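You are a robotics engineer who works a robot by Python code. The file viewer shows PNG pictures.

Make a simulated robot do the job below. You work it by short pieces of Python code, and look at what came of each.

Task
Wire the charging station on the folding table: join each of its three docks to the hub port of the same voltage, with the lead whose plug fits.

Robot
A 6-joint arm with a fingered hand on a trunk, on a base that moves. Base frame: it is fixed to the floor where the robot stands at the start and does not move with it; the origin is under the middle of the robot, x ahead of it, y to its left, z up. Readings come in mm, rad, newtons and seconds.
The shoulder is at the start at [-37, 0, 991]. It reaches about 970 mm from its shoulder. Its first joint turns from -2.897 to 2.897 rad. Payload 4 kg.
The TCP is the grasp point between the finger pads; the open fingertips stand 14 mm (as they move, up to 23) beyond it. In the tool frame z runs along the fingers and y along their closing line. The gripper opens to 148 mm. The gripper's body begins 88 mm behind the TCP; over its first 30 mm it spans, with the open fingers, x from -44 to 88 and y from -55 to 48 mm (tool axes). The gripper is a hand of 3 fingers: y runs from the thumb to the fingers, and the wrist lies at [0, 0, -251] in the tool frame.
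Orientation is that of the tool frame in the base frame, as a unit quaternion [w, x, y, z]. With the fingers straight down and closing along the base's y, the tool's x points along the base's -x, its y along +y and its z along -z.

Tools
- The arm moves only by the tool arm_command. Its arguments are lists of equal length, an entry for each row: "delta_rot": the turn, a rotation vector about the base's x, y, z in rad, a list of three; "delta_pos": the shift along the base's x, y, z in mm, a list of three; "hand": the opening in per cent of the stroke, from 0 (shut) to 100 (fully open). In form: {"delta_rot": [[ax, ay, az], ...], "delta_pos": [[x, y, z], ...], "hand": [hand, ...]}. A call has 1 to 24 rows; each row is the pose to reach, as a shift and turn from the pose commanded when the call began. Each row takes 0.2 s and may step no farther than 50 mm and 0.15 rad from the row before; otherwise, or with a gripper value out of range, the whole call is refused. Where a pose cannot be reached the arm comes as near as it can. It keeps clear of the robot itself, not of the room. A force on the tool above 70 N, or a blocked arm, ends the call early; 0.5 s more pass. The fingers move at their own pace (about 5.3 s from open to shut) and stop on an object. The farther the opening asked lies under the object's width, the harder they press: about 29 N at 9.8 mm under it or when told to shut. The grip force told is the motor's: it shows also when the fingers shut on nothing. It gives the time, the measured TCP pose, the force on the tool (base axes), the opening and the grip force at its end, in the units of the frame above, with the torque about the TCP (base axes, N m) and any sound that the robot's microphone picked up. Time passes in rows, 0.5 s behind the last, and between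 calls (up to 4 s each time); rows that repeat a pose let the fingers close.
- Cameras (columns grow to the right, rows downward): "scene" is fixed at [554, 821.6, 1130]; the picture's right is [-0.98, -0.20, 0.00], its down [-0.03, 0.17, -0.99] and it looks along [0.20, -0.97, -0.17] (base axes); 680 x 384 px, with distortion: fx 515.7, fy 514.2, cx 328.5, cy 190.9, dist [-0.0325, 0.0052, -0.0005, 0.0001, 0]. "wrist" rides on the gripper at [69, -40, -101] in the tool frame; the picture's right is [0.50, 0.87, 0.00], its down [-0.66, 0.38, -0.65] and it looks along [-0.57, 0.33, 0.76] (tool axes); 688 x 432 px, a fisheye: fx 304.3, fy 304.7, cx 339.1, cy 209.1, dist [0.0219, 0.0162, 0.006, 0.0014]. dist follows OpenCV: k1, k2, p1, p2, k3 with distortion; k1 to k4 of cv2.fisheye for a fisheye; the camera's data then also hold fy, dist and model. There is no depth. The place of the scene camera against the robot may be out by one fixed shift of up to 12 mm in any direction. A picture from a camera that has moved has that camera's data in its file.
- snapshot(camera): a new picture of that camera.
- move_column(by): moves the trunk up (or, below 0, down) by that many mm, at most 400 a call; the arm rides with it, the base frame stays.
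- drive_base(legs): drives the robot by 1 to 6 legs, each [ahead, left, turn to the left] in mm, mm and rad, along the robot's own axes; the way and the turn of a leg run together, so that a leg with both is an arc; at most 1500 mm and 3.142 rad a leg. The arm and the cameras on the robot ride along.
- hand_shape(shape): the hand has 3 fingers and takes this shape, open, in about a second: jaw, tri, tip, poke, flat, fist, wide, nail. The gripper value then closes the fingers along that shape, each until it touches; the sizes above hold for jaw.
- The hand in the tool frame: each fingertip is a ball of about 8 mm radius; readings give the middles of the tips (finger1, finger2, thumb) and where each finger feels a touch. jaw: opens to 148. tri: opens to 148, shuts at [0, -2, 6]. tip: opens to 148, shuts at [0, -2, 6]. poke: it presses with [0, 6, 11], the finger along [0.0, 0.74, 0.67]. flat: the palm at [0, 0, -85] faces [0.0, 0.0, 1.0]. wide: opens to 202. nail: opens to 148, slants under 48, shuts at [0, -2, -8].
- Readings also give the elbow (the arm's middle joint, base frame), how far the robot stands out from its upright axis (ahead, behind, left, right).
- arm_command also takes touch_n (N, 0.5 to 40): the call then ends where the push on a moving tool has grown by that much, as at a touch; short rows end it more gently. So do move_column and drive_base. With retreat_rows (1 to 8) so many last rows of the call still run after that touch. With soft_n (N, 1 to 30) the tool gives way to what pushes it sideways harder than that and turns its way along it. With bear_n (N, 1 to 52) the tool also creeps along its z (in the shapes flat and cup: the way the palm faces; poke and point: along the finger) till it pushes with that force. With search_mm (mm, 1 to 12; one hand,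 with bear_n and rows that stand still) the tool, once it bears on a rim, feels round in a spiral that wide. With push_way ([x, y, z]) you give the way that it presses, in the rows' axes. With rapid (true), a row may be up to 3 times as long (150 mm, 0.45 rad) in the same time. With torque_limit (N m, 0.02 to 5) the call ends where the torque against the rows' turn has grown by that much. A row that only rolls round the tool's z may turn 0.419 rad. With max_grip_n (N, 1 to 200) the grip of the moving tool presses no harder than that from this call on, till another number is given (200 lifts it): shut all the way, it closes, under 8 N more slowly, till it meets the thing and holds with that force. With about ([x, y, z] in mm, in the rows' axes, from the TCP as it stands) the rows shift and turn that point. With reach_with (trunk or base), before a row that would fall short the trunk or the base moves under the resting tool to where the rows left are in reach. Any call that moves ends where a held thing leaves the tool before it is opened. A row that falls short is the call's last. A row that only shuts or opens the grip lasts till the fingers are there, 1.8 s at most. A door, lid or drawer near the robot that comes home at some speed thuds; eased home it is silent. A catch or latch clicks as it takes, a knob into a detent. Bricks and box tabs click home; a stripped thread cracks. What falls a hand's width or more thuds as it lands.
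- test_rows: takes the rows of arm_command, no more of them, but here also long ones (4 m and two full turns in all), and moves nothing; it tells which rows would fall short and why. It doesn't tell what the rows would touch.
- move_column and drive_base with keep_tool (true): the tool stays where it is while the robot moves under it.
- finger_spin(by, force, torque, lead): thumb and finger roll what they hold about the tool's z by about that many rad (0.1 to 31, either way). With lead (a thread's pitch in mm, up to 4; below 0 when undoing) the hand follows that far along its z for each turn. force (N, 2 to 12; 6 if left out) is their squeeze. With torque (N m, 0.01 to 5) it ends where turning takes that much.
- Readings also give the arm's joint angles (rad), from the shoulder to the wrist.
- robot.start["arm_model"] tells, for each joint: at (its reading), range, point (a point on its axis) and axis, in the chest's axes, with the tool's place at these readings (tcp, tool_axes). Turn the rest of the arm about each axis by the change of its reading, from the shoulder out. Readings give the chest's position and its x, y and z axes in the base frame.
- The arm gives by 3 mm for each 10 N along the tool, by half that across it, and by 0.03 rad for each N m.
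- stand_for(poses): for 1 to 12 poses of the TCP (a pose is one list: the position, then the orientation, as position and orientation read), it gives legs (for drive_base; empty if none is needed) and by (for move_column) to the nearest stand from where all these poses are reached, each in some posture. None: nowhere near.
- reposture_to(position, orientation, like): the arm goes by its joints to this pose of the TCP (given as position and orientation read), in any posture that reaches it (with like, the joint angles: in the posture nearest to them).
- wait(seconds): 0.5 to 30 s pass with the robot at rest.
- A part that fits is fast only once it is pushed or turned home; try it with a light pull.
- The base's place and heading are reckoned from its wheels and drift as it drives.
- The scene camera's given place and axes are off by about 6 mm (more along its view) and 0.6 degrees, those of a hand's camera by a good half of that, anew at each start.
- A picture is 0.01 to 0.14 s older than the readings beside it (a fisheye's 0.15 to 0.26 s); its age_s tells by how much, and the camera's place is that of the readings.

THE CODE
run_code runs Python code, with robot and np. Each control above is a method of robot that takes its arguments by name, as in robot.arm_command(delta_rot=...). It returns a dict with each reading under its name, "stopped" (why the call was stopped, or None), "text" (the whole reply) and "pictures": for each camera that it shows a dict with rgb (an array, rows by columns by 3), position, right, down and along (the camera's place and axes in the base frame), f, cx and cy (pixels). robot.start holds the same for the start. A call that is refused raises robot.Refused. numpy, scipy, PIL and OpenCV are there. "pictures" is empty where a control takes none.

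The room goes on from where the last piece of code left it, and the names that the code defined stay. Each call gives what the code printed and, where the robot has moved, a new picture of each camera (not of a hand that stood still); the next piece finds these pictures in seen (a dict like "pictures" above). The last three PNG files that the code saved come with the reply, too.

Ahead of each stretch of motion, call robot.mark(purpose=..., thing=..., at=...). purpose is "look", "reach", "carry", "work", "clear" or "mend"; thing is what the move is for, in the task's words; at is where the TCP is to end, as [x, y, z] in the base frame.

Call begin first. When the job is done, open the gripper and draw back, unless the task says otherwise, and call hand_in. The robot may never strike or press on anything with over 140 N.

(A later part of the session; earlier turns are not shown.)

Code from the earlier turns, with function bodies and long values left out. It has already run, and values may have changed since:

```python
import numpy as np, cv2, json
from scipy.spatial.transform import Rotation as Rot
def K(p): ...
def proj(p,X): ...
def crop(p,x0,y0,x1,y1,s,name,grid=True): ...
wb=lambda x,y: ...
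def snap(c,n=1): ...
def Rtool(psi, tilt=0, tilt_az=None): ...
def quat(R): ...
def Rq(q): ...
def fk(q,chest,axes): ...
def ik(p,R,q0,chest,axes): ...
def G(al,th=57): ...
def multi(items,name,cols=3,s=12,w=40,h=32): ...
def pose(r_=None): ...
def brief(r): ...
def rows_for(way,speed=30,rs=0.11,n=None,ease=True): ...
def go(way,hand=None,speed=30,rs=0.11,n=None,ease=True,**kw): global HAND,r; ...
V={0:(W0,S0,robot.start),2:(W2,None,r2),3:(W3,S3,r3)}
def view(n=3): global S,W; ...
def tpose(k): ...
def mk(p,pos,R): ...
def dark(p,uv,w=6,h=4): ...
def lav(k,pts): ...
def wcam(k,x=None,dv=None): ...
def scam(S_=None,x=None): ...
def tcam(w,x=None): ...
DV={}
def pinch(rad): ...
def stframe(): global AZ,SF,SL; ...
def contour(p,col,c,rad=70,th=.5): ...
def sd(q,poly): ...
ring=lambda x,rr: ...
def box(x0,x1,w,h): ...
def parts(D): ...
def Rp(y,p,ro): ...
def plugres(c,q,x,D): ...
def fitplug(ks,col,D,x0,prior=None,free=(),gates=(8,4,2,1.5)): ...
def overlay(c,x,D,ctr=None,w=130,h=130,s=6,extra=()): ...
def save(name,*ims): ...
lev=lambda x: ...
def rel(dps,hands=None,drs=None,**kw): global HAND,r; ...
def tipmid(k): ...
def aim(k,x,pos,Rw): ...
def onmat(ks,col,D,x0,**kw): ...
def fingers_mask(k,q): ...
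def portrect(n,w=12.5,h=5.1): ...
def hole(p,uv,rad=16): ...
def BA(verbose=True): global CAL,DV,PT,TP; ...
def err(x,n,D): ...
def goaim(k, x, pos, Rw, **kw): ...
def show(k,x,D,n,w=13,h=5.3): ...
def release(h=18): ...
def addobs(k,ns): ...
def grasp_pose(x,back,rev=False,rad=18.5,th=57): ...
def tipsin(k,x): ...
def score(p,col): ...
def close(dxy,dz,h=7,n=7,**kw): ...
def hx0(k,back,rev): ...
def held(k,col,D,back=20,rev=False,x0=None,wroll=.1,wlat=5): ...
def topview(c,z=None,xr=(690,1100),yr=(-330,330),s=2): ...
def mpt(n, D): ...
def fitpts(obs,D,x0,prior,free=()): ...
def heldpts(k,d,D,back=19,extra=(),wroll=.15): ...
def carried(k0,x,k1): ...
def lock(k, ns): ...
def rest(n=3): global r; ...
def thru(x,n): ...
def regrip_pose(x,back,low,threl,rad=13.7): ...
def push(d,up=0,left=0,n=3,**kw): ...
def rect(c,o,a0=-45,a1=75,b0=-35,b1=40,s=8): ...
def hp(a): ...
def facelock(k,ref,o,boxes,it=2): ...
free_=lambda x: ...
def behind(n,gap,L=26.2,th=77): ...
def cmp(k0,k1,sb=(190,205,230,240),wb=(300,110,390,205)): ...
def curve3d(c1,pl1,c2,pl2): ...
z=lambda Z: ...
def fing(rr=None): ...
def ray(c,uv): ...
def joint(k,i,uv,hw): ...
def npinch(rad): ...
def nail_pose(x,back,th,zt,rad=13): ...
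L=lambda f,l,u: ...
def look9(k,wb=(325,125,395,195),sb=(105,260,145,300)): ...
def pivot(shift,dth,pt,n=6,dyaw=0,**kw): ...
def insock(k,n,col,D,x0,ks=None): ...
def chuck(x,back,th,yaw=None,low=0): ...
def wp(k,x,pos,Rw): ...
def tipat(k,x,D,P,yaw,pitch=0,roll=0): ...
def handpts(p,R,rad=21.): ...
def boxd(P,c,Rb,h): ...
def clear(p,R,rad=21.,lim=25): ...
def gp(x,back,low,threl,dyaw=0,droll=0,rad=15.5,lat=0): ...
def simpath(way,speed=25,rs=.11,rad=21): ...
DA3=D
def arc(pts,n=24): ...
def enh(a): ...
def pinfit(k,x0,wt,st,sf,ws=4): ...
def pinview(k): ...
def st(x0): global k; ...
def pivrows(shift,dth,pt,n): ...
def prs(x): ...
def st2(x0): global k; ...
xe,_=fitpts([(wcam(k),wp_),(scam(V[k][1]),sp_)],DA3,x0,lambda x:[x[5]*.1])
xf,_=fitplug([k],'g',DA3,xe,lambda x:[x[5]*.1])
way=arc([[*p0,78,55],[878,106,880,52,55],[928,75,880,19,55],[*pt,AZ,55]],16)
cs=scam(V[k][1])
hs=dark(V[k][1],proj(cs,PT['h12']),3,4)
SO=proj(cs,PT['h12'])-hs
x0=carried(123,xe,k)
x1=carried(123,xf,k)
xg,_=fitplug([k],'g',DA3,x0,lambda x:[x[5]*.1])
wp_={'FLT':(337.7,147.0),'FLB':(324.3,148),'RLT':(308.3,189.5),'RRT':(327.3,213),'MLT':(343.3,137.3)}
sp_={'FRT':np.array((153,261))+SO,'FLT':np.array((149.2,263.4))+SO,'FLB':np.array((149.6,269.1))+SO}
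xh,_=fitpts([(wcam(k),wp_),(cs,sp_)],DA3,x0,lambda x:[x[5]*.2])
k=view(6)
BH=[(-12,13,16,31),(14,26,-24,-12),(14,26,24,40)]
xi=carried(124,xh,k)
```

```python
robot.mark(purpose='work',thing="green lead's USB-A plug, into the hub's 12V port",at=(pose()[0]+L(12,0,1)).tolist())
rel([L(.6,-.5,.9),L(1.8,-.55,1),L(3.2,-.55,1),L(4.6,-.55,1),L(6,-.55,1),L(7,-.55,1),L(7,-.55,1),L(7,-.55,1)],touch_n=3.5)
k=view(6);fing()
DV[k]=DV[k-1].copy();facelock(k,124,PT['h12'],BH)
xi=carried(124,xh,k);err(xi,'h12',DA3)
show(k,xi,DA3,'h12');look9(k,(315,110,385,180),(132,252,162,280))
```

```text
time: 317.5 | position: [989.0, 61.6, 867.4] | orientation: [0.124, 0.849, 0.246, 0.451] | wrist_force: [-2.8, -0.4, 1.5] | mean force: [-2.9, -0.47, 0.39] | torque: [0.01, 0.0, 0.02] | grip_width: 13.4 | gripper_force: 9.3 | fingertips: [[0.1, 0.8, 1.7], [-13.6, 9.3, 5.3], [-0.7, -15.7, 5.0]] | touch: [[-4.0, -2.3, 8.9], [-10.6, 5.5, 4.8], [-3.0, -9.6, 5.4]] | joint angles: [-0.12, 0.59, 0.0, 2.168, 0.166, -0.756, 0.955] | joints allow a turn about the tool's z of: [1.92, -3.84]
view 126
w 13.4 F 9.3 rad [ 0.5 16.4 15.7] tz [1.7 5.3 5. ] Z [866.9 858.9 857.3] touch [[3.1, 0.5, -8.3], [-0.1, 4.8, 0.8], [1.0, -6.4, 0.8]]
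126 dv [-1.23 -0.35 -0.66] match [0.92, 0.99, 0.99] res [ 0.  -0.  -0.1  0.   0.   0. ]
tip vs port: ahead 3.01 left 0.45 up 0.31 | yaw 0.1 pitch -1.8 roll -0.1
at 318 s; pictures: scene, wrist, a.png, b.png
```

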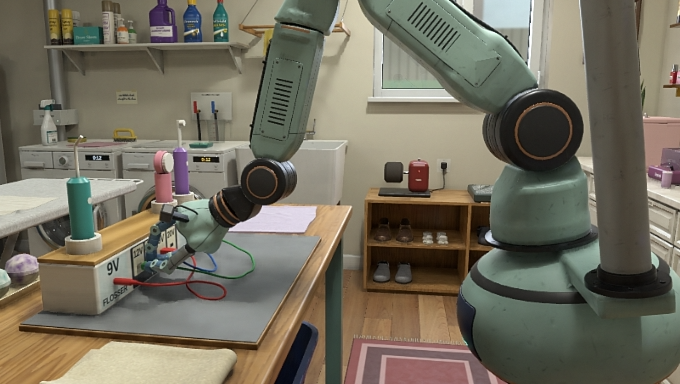

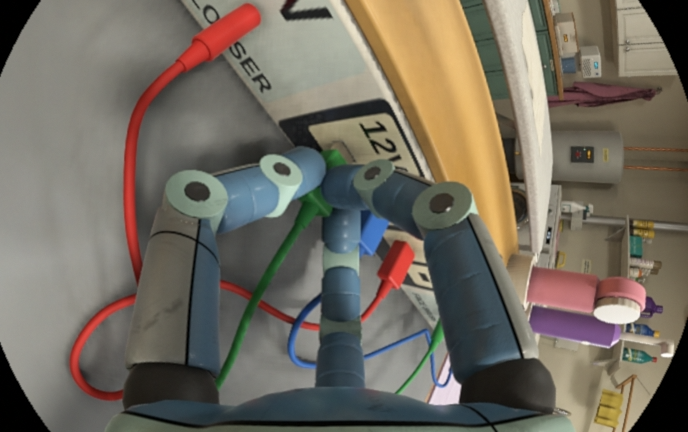

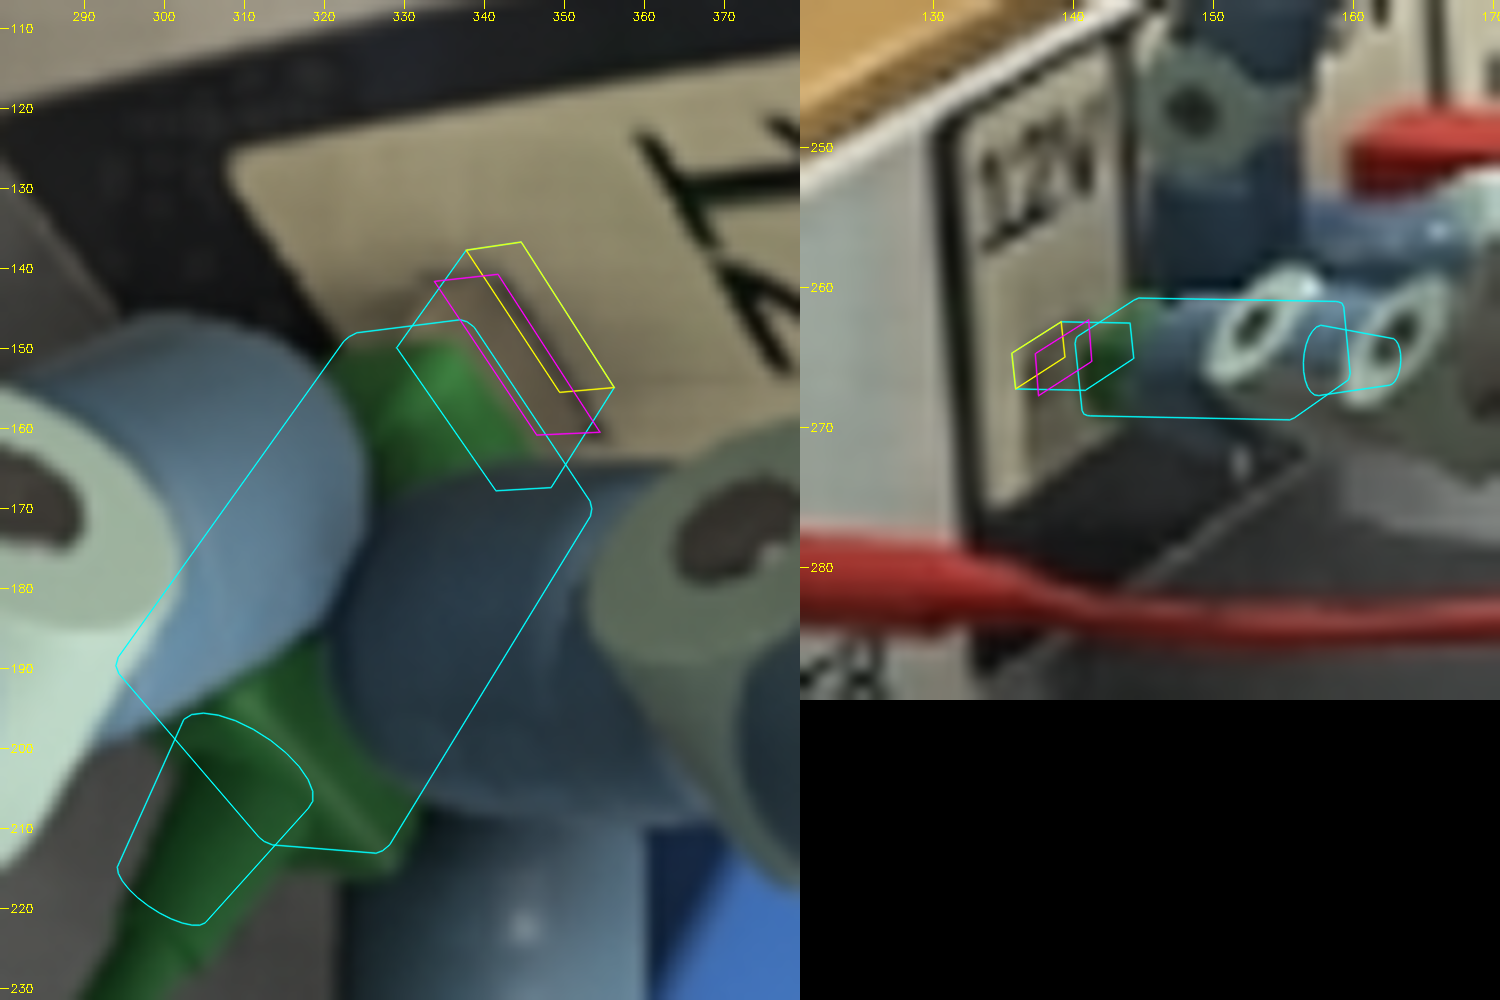

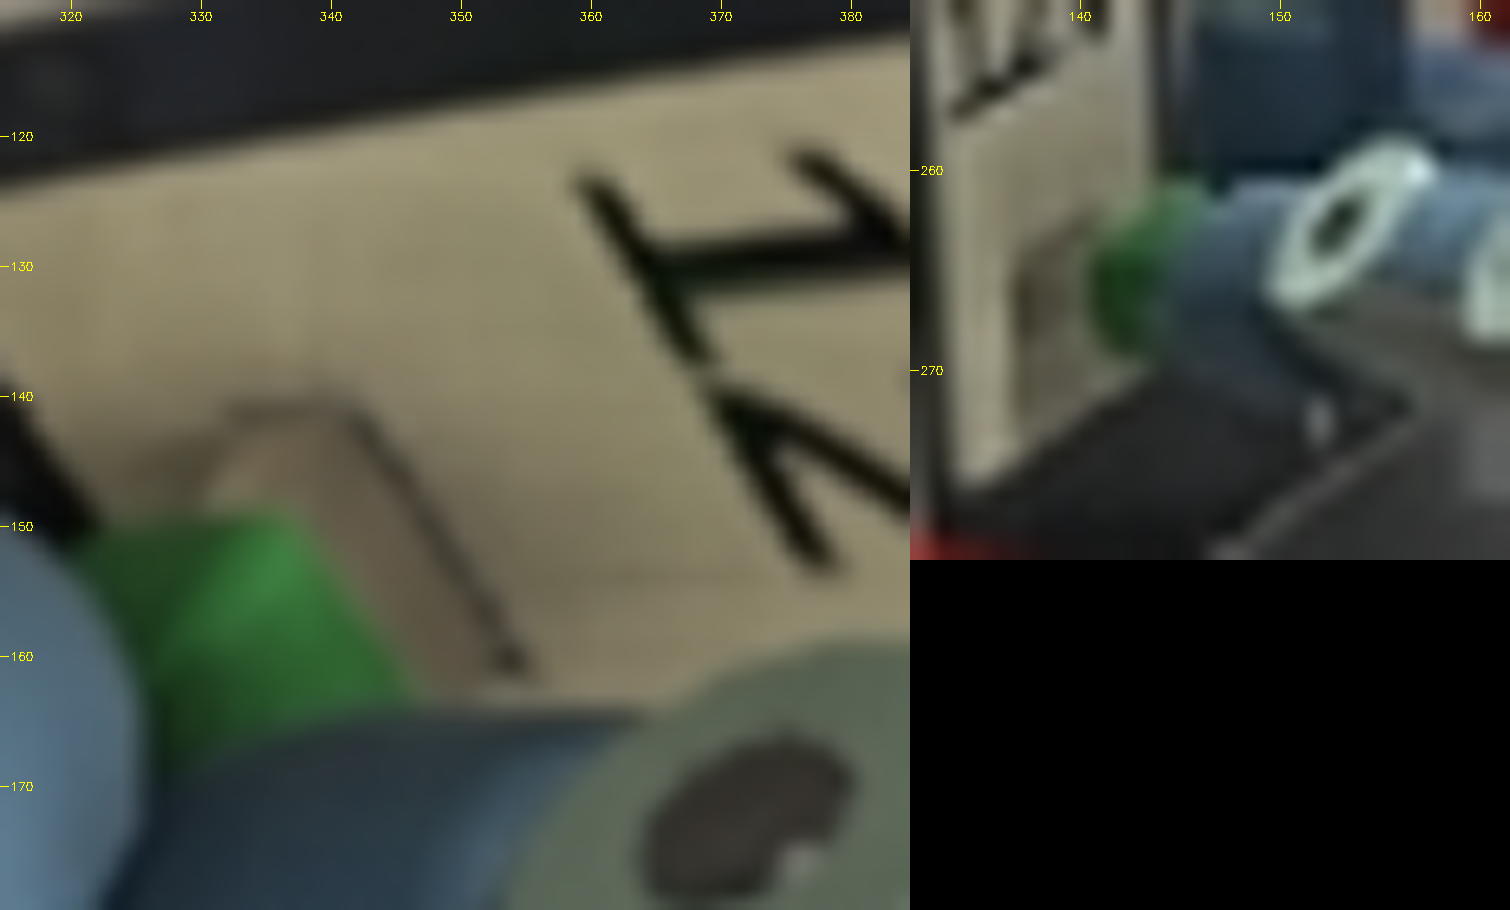

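```python
wp_={'FLT':(336.3,149.5),'FLB':(322.8,150.5),'RLT':(310,192.7),'RRT':(328.5,216)}
sp_={'FLT':np.array((140.6,263.5))+SO,'FLB':np.array((141.0,269.0))+SO}
xj,_=fitpts([(wcam(k),wp_),(cs,sp_)],DA3,xi,lambda x:[x[5]*.2]);tipsin(k,xj);err(xj,'h12',DA3)
show(k,xj,DA3,'h12')
```

```text
fit [1008.27   60.91  852.09    3.23   -3.73    0.82] res [ 1.1 -0.5 -0.7  0.5 -0.3  0.3  0.  -0.2 -0.1  0.3  0.3  0.3  0.1]
tips in plug frame [[-19.7, 1.8, 12.3], [-20.9, -12.7, 4.4], [-21.0, 15.4, 2.5]]
tip vs port: ahead 2.12 left -0.20 up -0.54 | yaw 0.8 pitch -3.7 roll 0.8
at 318 s; pictures: a.png
```

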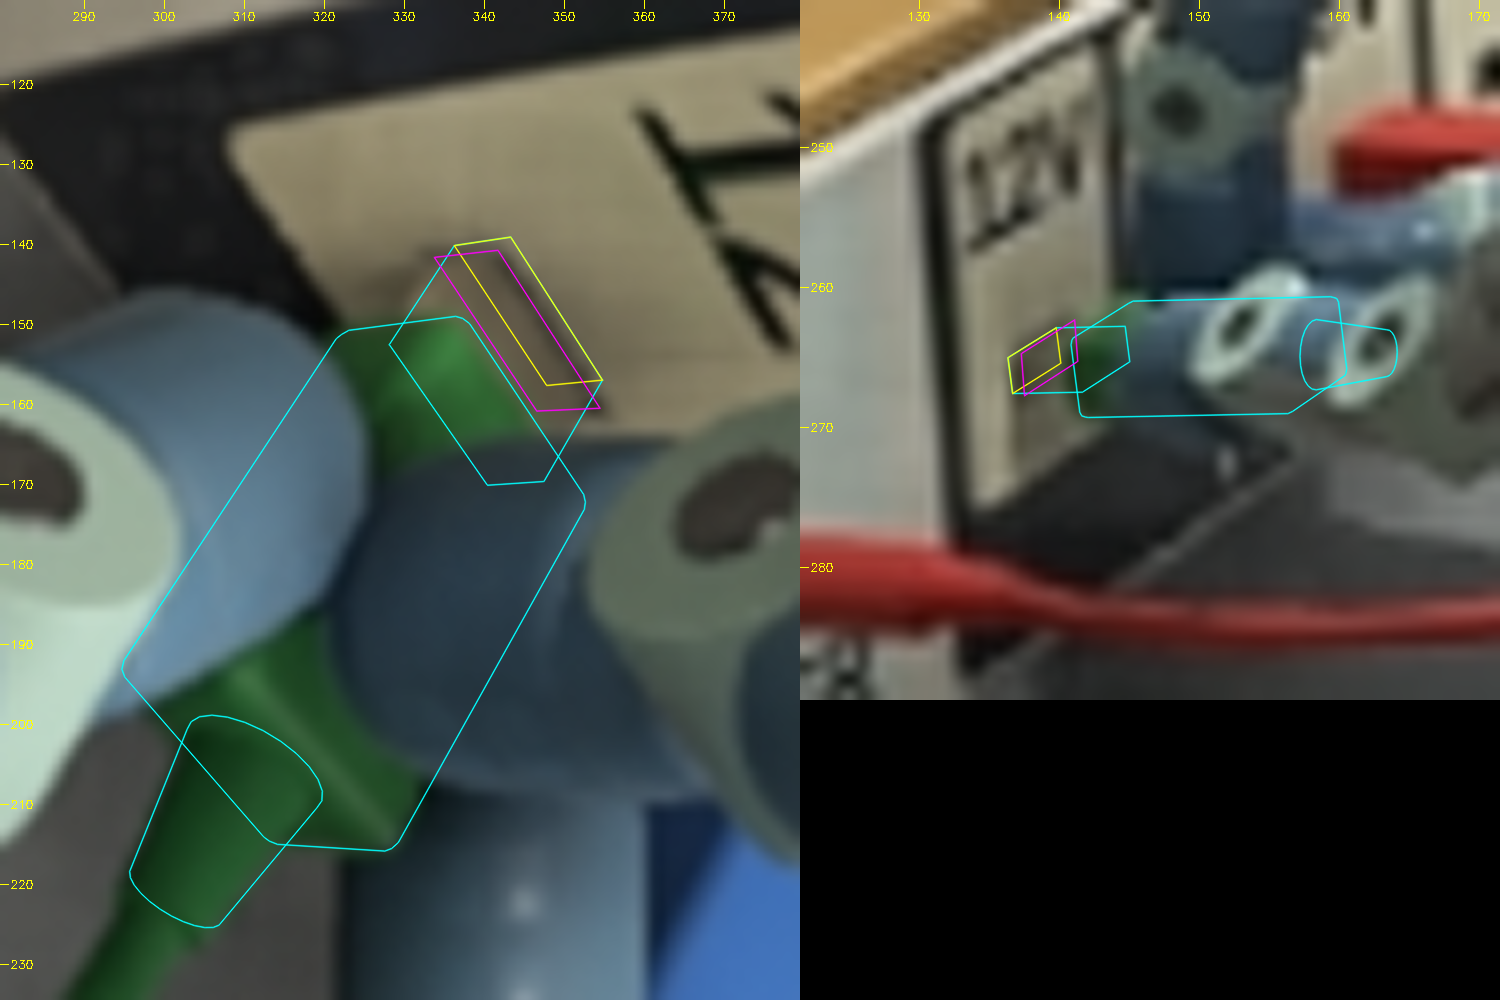

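```python
rel([L(1,0,-.7),L(4,0,-1.1),L(7,0,-1.2),L(10,0,-1.2),L(13,0,-1.2),L(13,0,-1.2),L(13,0,-1.2)],max_grip_n=16,touch_n=25)
k=view(6);fing()
DV[k]=DV[k-1].copy();facelock(k,124,PT['h12'],BH)
xi=carried(126,xj,k);err(xi,'h12',DA3)
show(k,np.r_[PT['h12'],AZ,0,0],DA3,'h12')
```

```text
time: 319.1 | position: [1000.1, 62.5, 867.2] | orientation: [0.122, 0.85, 0.245, 0.45] | wrist_force: [-8.7, -0.8, 6.7] | mean force: [-7.7, -0.36, 5.61] | torque: [0.09, 0.13, -0.01] | grip_width: 13.4 | gripper_force: 16.1 | fingertips: [[-8.9, -2.2, -3.5], [-10.1, 10.0, 3.9], [0.2, -10.3, 3.0]] | touch: [[-7.3, -4.7, 2.1], [-9.6, 5.0, 11.0], [-5.3, -10.7, 8.5]] | joint angles: [-0.117, 0.599, 0.0, 2.128, 0.164, -0.721, 0.953] | joints allow a turn about the tool's z of: [1.92, -3.84]
view 127
w 13.4 F 16.1 rad [-8.8 13.7 10.3] tz [-3.5  3.9  3. ] Z [862.  862.2 861.2] touch [[4.7, 3.0, -3.1], [4.6, 4.5, -5.8], [1.8, -2.5, -7.2]]
127 dv [-1.69 -0.75  0.06] match [0.9, 0.98, 0.99] res [ 0.   0.  -0.1 -0.   0.   0. ]
tip vs port: ahead 13.14 left -0.45 up 0.27 | yaw 0.8 pitch -3.9 roll 1.0
at 319 s; pictures: scene, wrist, a.png
```

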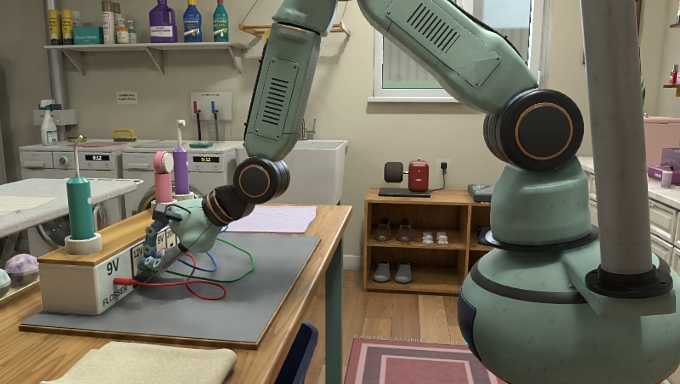

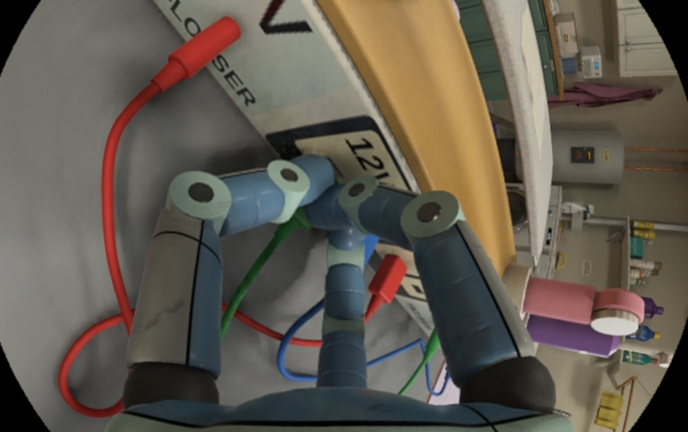

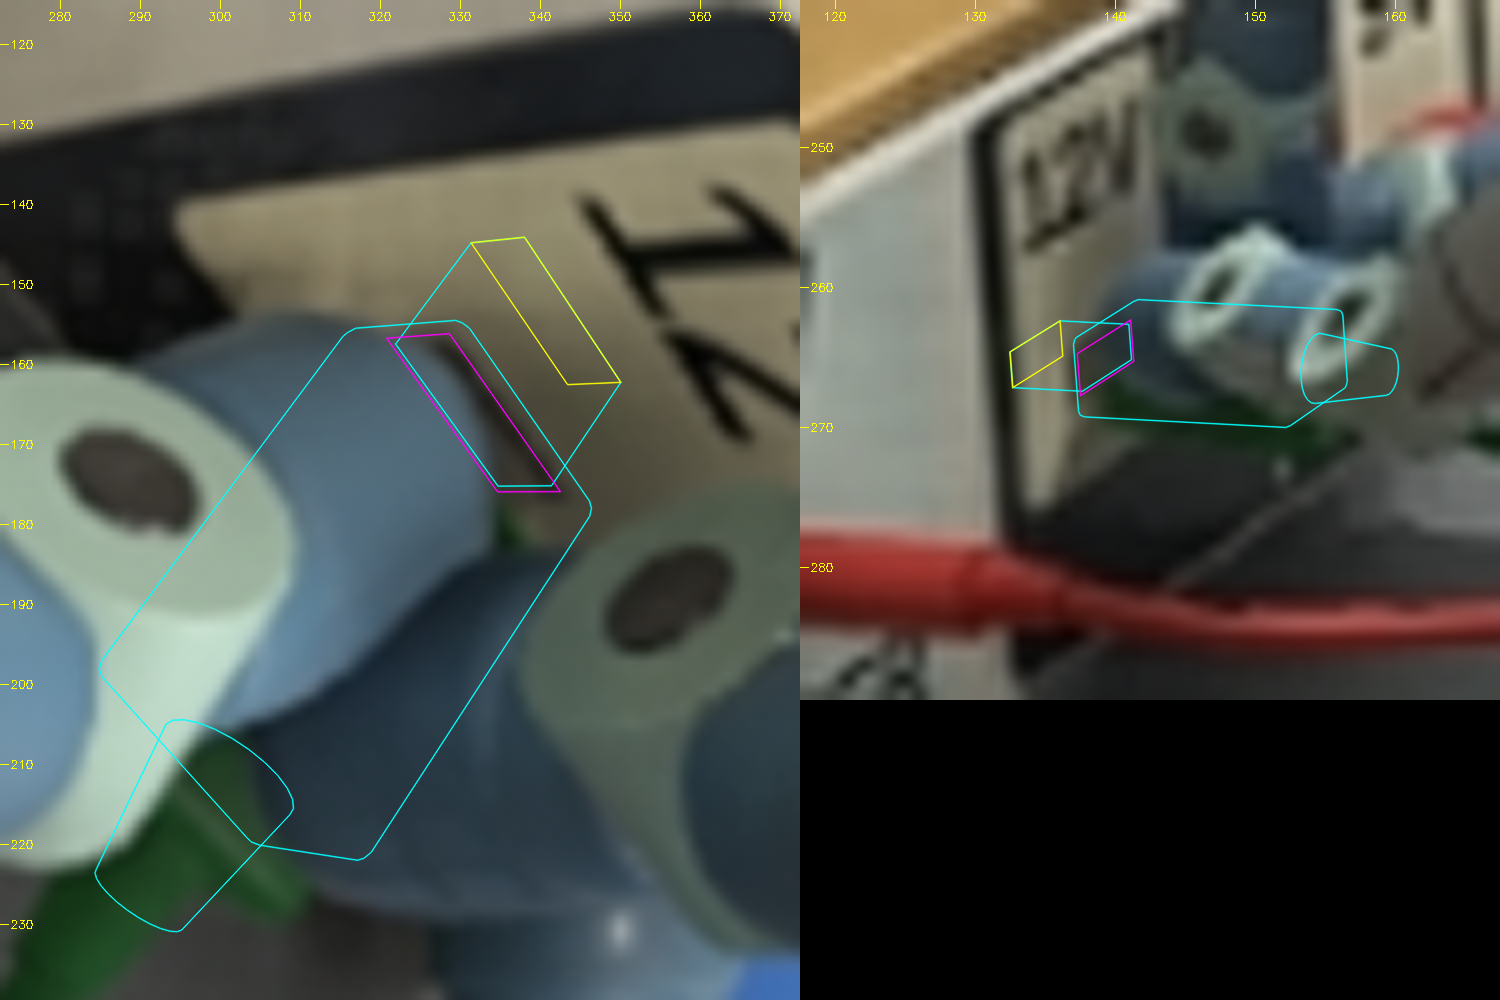

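```python
def bright(a,g=.6): return (255*(a/255.)**g).astype(np.uint8)
save('b.png',bright(crop(V[k][0],260,140,370,260,8,'/tmp/t.jpg')),bright(crop(V[k][1],128,245,178,285,20,'/tmp/t.jpg')))
def prh(x):
    a=Rp(*x[3:6])[:,0];t=x[:3]+a*((PT['h12']-x[:3])@SF)/(a@SF)-PT['h12'];return [t@SL*4,(t[2]+.3)*4,x[5]*1,(x[3]-AZ)*.5]
xk,_=fitpts([(wcam(k),{'RRT':(309.5,229)})],DA3,xj,prh);tipsin(k,xk);err(xk,'h12',DA3);show(k,xk,DA3,'h12')
```

```text
fit [1011.12   61.36  851.48    2.4     3.83    0.  ] res [-0.  0.  0.  0.  0.  0.]
tips in plug frame [[-19.5, -1.1, 11.7], [-10.7, -12.4, 11.3], [-11.9, 10.3, 10.5]]
tip vs port: ahead 4.99 left 0.00 up 0.03 | yaw 0.0 pitch 3.8 roll 0.0
at 319 s; pictures: b.png, a.png
```

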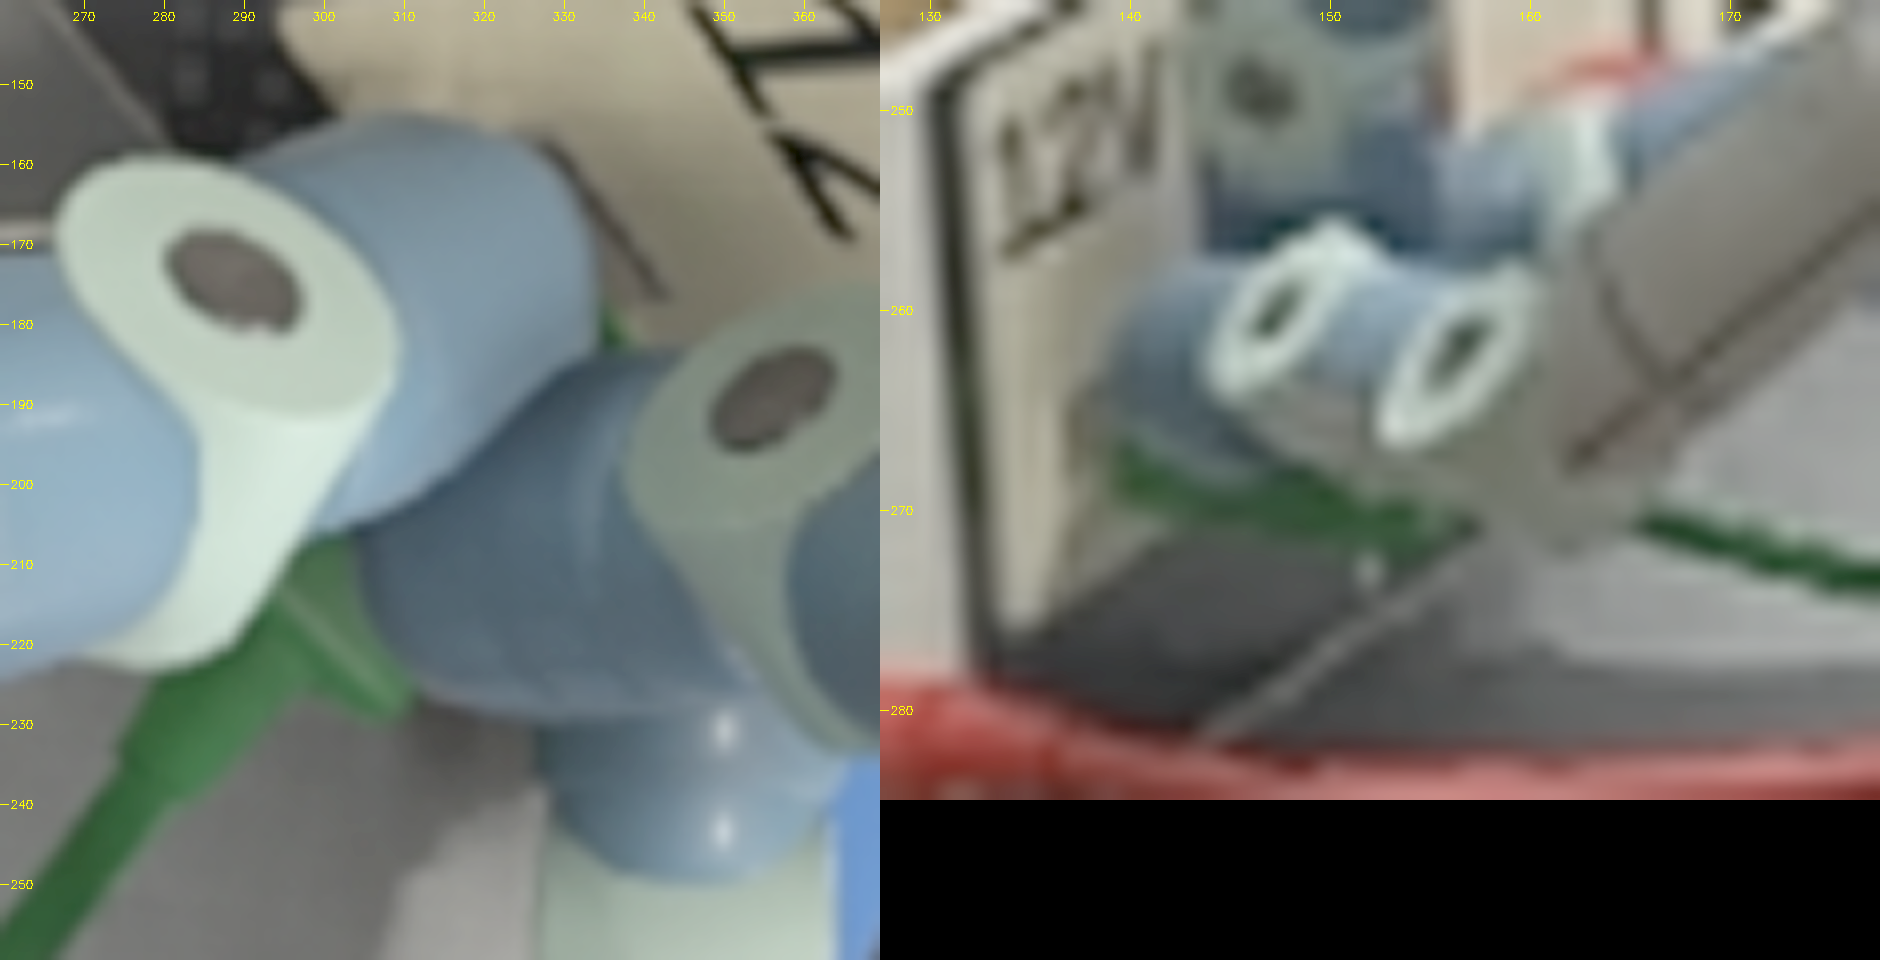

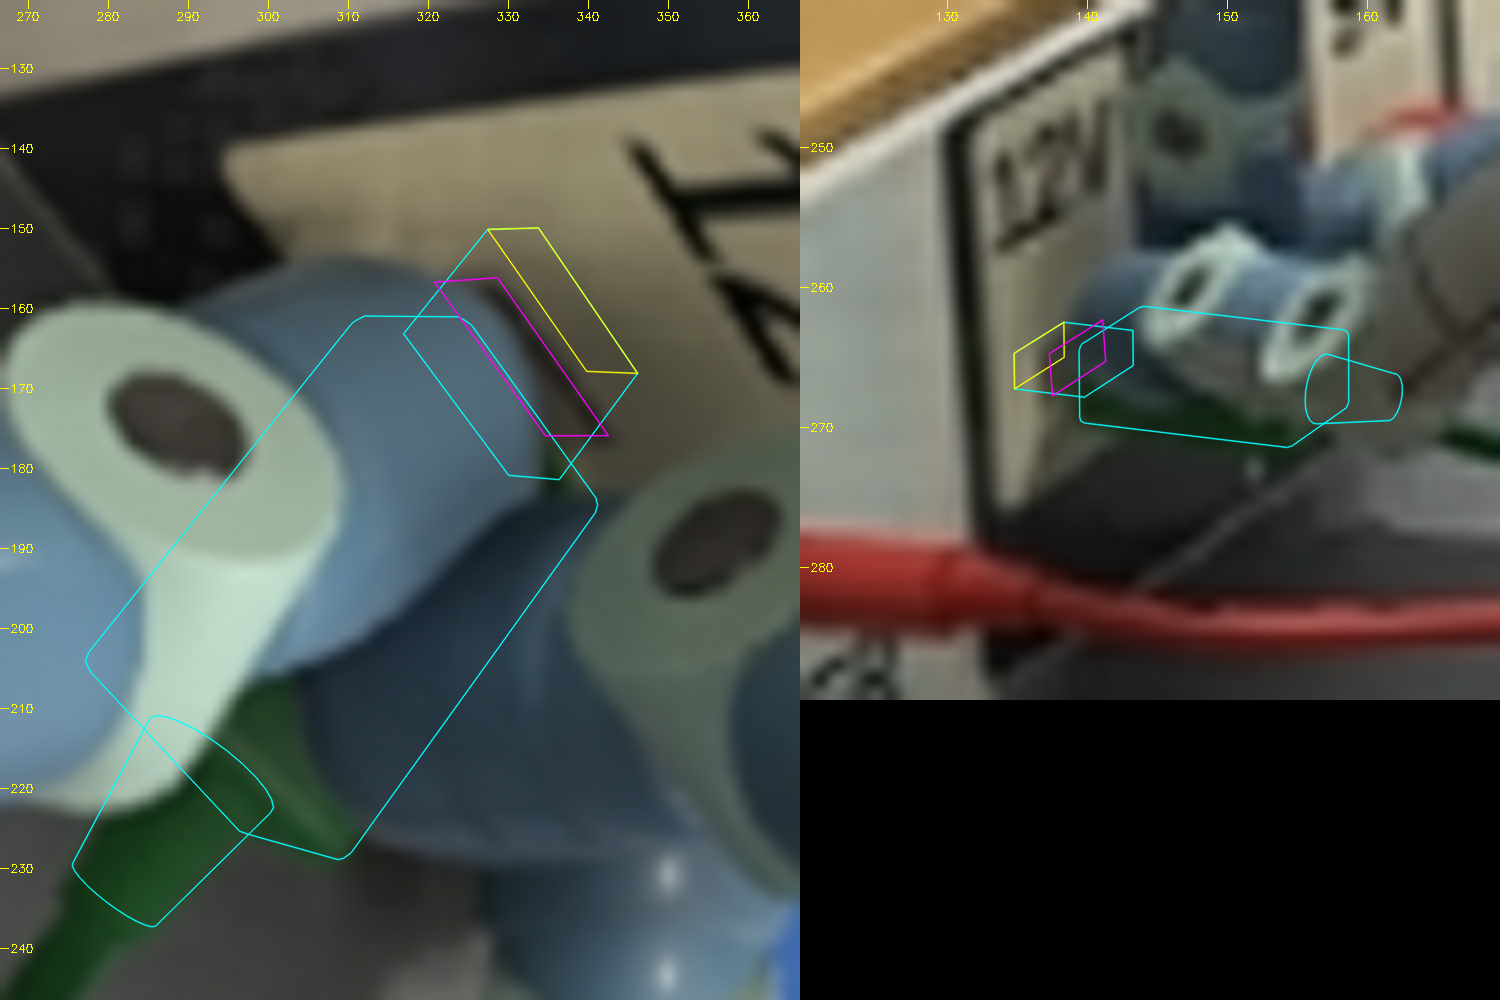

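```python
pg,Rg=chuck(xk,20,71,AZ,-1.5)
pg=pg-DV[k][:3]*.6
robot.mark(purpose='mend',thing="green lead's USB-A plug, half in the hub's 12V port: grip it anew",at=pg.tolist())
p0,R0=pose();print(pg-p0,clear(pg,Rg,22))
D=pg-p0-np.array([1.8,0,-1.0])   # the command stands ahead of the loaded pose
rv=Rot.from_matrix(Rg@R0.T).as_rotvec()
dps=[L(-.5,0,2.5),L(-1.5,0,5),L(-4,0,6.5),L(-8.5,0,6.5),np.array([D[0]*.8,D[1]*.7,5]),np.array([D[0],D[1],2]),np.array([D[0],D[1],-3])]
fr=[0,0,.15,.4,.65,.85,1]
rel(dps,[3,6,9,12,16,20,20],[rv*f for f in fr],max_grip_n=9)
k=rest(6);fing()
DV[k]=np.zeros(6);facelock(k,124,PT['h12'],BH)
xl,_=fitplug([k],'g',DA3,xk,prh);tipsin(k,xl);err(xl,'h12',DA3);show(k,xl,DA3,'h12')
```

```text
[-13.57  -1.76 -13.64] {'f1-station': np.float64(6.3), 'f2-station': np.float64(17.0), 'f2-mat': np.float64(17.2), 'th-station': np.float64(17.0), 'th-mat': np.float64(17.2)}
time: 321.0 | position: [988.2, 61.7, 864.4] | orientation: [0.141, 0.78, 0.229, 0.564] | wrist_force: [0.2, -0.1, 2.4] | torque: [-0.05, 0.04, 0.01] | grip_width: 29.4 | gripper_force: 0.1 | fingertips: [[20.2, 11.5, 7.0], [-18.0, 12.6, 4.6], [-0.3, -22.3, 6.0]] | joint angles: [-0.108, 0.745, 0.0, 2.21, 0.091, -1.216, 1.021] | joints allow a turn about the tool's z of: [1.92, -4.014]
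time: 321.5 | position: [988.3, 61.0, 863.0] | orientation: [0.142, 0.781, 0.229, 0.564] | wrist_force: [0.9, 0.8, 2.4] | mean force: [0.23, 0.84, 1.91] | torque: [-0.07, 0.01, 0.0] | grip_width: 29.4 | gripper_force: 0.0 | fingertips: [[20.2, 11.5, 7.0], [-19.3, 11.2, 5.9], [0.8, -22.8, 6.2]] | touch: [-, [-37.1, 26.1, -4.4], -] | joint angles: [-0.106, 0.747, 0.0, 2.208, 0.091, -1.216, 1.021]
view 128
w 29.4 F 0.0 rad [23.2 22.3 22.8] tz [7.  5.9 6.2] Z [882.7 850.7 850.7] touch [None, [-12.3, -21.9, -4.0], None]
128 dv [-0.11 -0.2  -0.07] match [0.51, 0.74, 0.99] res [-0.  0.]
fit [1009.73   61.02  852.41    3.98    1.78    0.04] n [150] rms 0.56
tips in plug frame [[-7.0, 1.5, 30.8], [-20.7, -17.9, -0.8], [-19.2, 21.5, -0.9]]
tip vs port: ahead 3.60 left -0.03 up 0.64 | yaw 1.6 pitch 1.8 roll 0.0
at 321 s; pictures: scene, wrist, a.png
```

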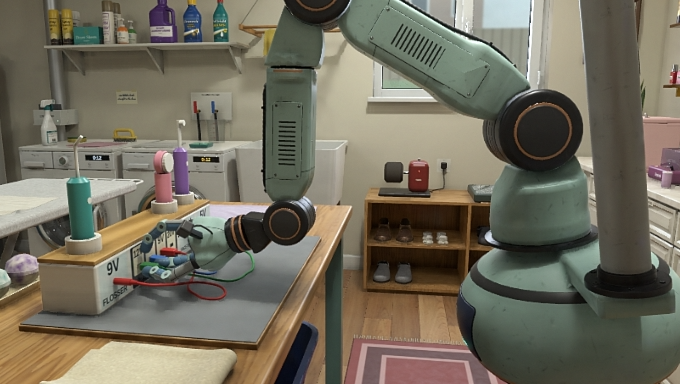

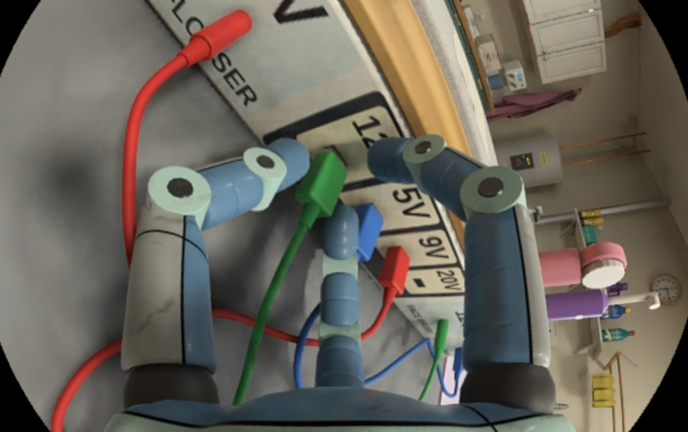

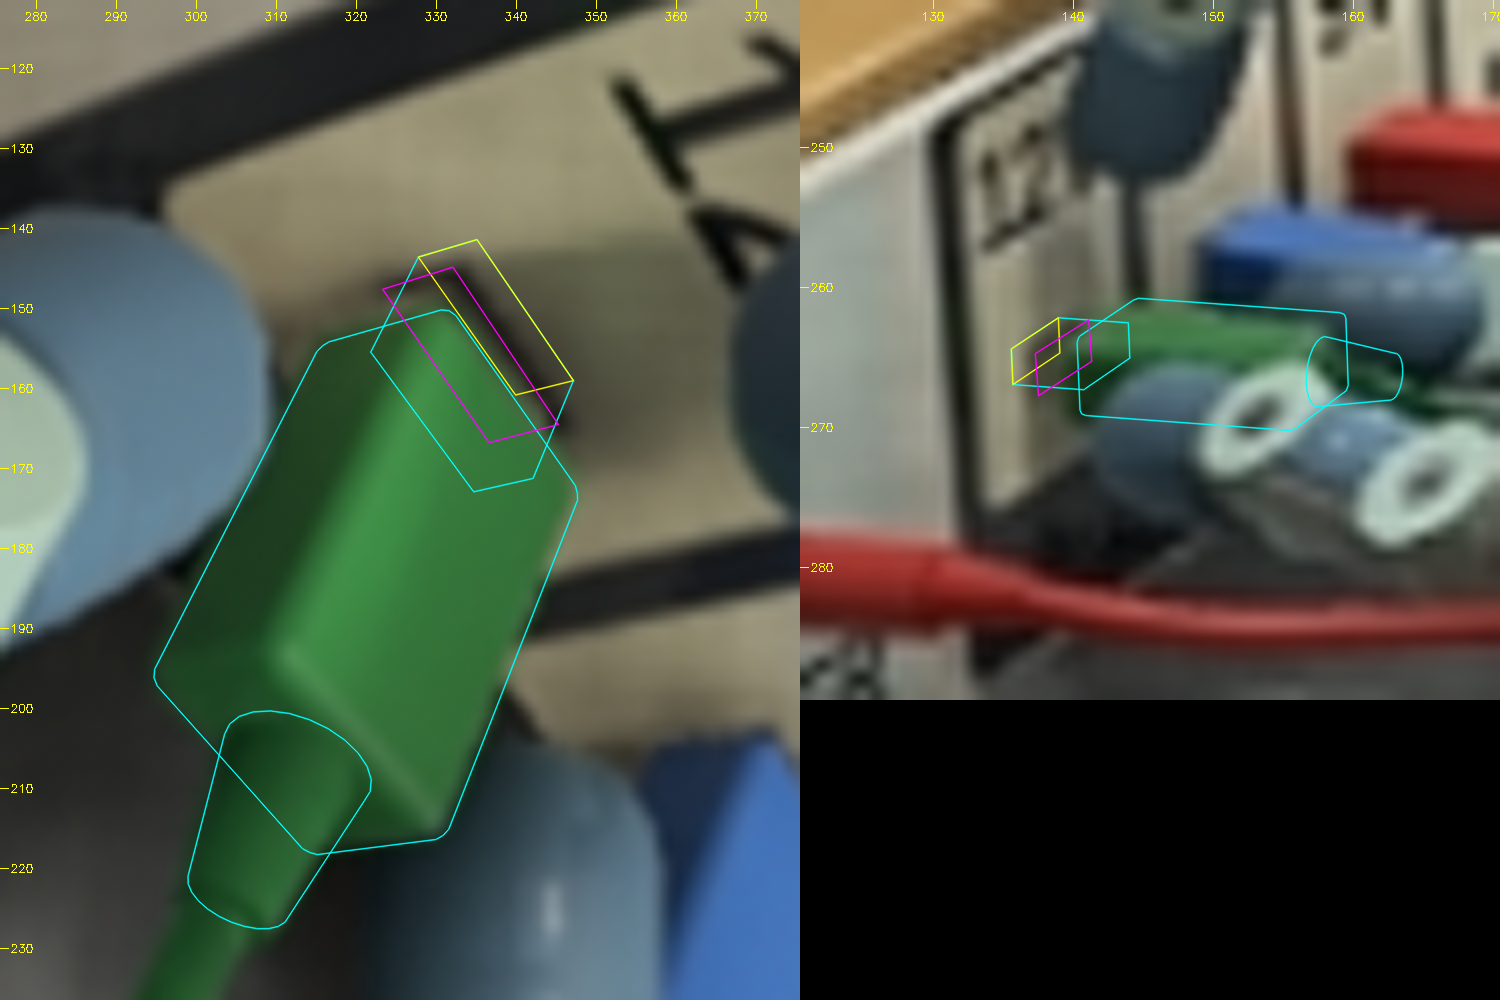

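```python
xm,_=fitpts([(wcam(k),{'FLT':(331.3,150),'RLT':(311,193),'RRT':(330.5,215.5),'FRT':(346.8,173)}),(cs,{'FLT':np.array((139.6,263.9))+SO,'FLB':np.array((139.9,269.4))+SO})],DA3,xl,prh);err(xm,'h12',DA3);tipsin(k,xm)
p,R=tipmid(k);tgt=xm[:3]-Rp(AZ,min(xm[4],3),0)[:,0]*34.5
D=tgt-(p+R@[0,0,5]);print(D)
robot.mark(purpose='mend',thing="green lead's USB-A plug, half in the hub's 12V port: take it by its tail",at=(pose()[0]+D).tolist())
rel([[D[0]*.25,0,1],[D[0]*.6,D[1]*.3,.5],[D[0]*.9,D[1]*.7,D[2]*.25],[D[0],D[1],D[2]*.65],D,D],[20,18,15,12,12,12])
k=view(6);fing()
DV[k]=np.zeros(6);facelock(k,124,PT['h12'],BH+[(35,55,-33,-20)]);tipsin(k,xm);show(k,xm,DA3,'h12')
```

```text
fit [1010.2    60.99  851.7     4.35    1.62    0.5 ] res [-0.4 -0.1  0.1 -0.3 -0.1  0.3  0.1 -0.2  0.2  0.1  0.2  0.1 -0.3  0.2  0.2  0.5]
tip vs port: ahead 4.06 left -0.03 up -0.09 | yaw 2.0 pitch 1.6 roll 0.5
tips in plug frame [[-7.5, 1.8, 31.4], [-21.3, -17.7, -0.0], [-19.5, 21.7, -0.4]]
[-16.54  -1.66 -10.86]
time: 323.2 | position: [972.3, 60.1, 851.7] | orientation: [0.14, 0.781, 0.229, 0.564] | wrist_force: [0.7, 0.8, 0.3] | torque: [-0.04, 0.0, 0.0] | grip_width: 16.4 | gripper_force: 0.2 | fingertips: [[14.4, 7.6, 5.8], [-13.4, 8.2, 5.9], [-0.1, -16.8, 5.5]] | joint angles: [-0.106, 0.775, 0.0, 2.244, 0.087, -1.283, 1.028] | joints allow a turn about the tool's z of: [1.92, -4.014]
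view 129
w 16.4 F 0.2 rad [16.3 15.7 16.8] tz [5.8 5.9 5.5] Z [865.2 842.8 841.8] touch None
129 dv [-1.69 -1.09  0.36] match [0.99, 0.99, 0.99, 0.99] res [-0.1  0.  -0.1 -0.   0.2 -0.1 -0.   0.1]
tips in plug frame [[-28.8, 1.3, 14.7], [-37.5, -13.1, -7.4], [-37.3, 15.2, -8.6]]
at 323 s; pictures: scene, wrist, a.png
```

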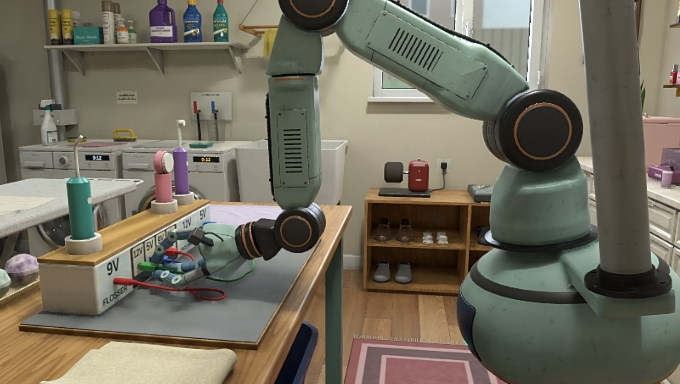

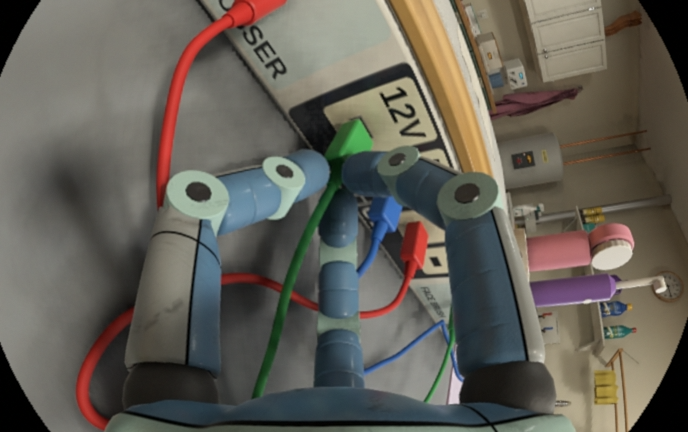

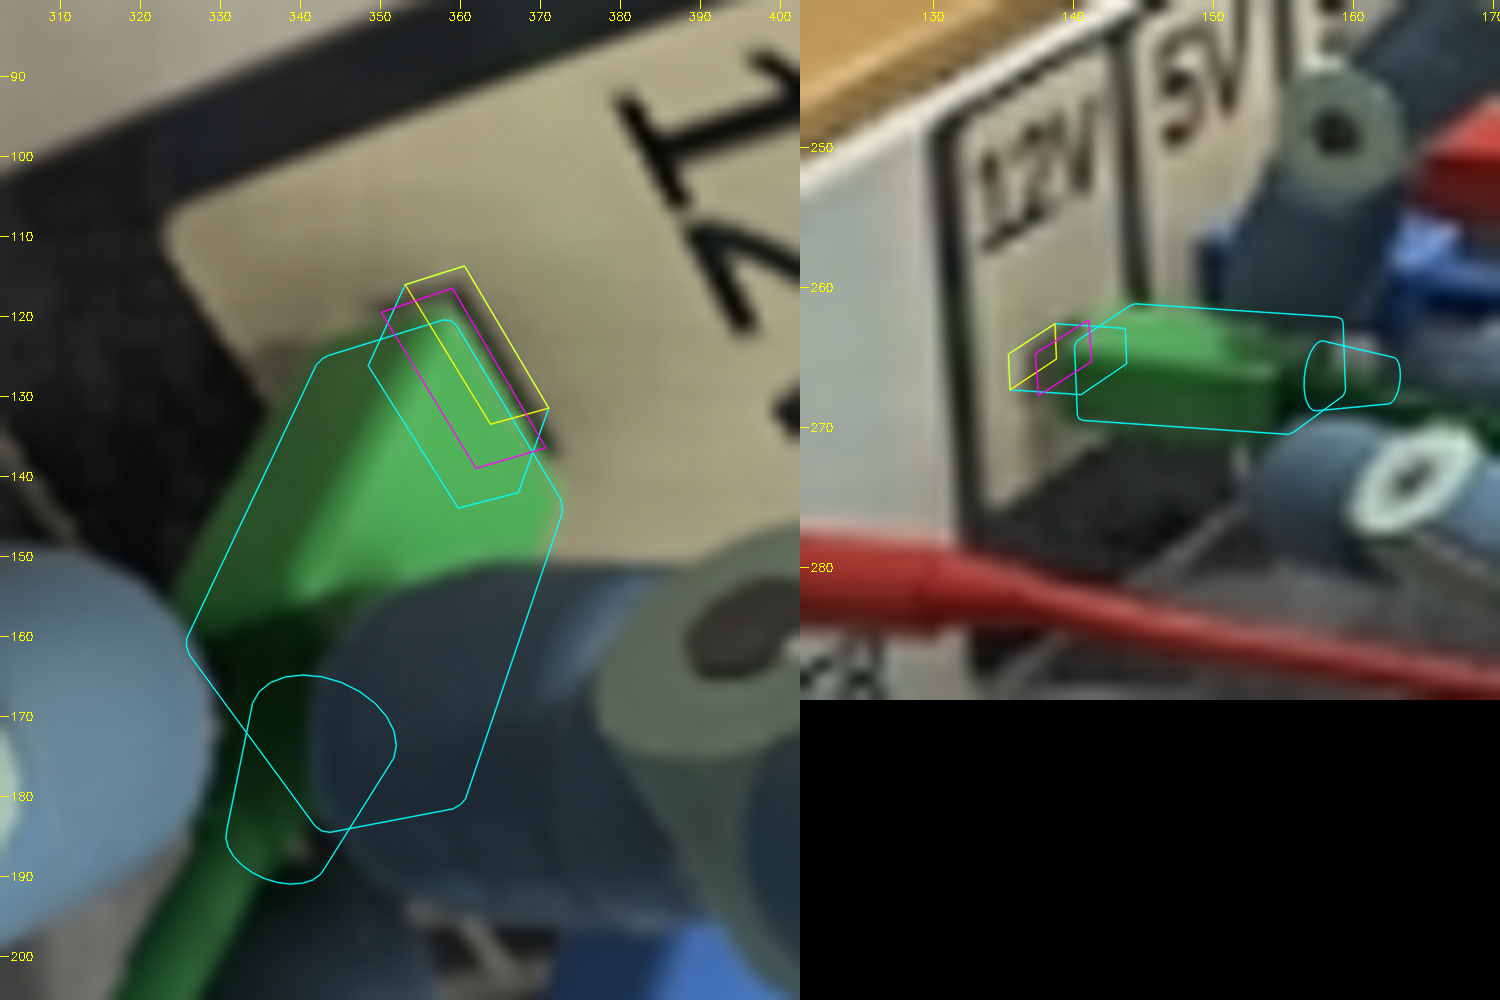

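```python
robot.mark(purpose='work',thing="green lead's USB-A plug, pressed home in the hub's 12V port",at=(pose()[0]+L(7,0,1.5)).tolist())
rel([L(0,0,.3),L(.3,0,.8),L(1,0,1.1),L(2.5,0,1.2),L(5,0,1.2),L(8,0,1.2),L(11,0,1.2),L(13,0,1.2),L(13,0,1.2),L(13,0,1.2)],[0]*10,max_grip_n=14,touch_n=25)
k=view(6);fing()
DV[k]=np.zeros(6);facelock(k,124,PT['h12'],BH+[(35,55,-33,-20)]);xs=np.r_[PT['h12'],AZ,0,0];tipsin(k,xs);show(k,xs,DA3,'h12')
```

```text
time: 325.9 | position: [975.6, 58.5, 854.0] | orientation: [0.141, 0.781, 0.227, 0.564] | wrist_force: [-22.2, -1.7, 5.2] | mean force: [-21.28, -2.12, 4.87] | torque: [0.03, -0.12, -0.11] | grip_width: 0.8 | gripper_force: 14.5 | fingertips: [[6.1, 3.5, 6.5], [-8.1, 4.1, 5.4], [-0.4, -9.3, 6.3]] | touch: [[5.9, 1.7, 12.7], [-5.9, 3.8, 12.2], [-0.5, -4.3, 6.7]] | joint angles: [-0.106, 0.773, 0.0, 2.227, 0.091, -1.264, 1.028] | joints allow a turn about the tool's z of: [1.92, -4.014] | heard: snap
view 130
w 0.8 F 14.5 rad [7.  9.1 9.3] tz [6.5 5.4 6.3] Z [858.6 847.6 847.2] touch [[5.5, 1.5, -3.0], [7.0, 1.4, -0.5], [1.2, -4.4, 2.2]]
130 dv [-1.62 -0.77  0.92] match [0.99, 1.0, 0.99, 0.99] res [-0.1 -0.1 -0.3 -0.   0.3  0.   0.   0.1]
tips in plug frame [[-32.8, -1.8, 7.3], [-37.7, -9.5, -3.7], [-36.8, 6.0, -4.0]]
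at 326 s; pictures: scene, wrist, a.png
```

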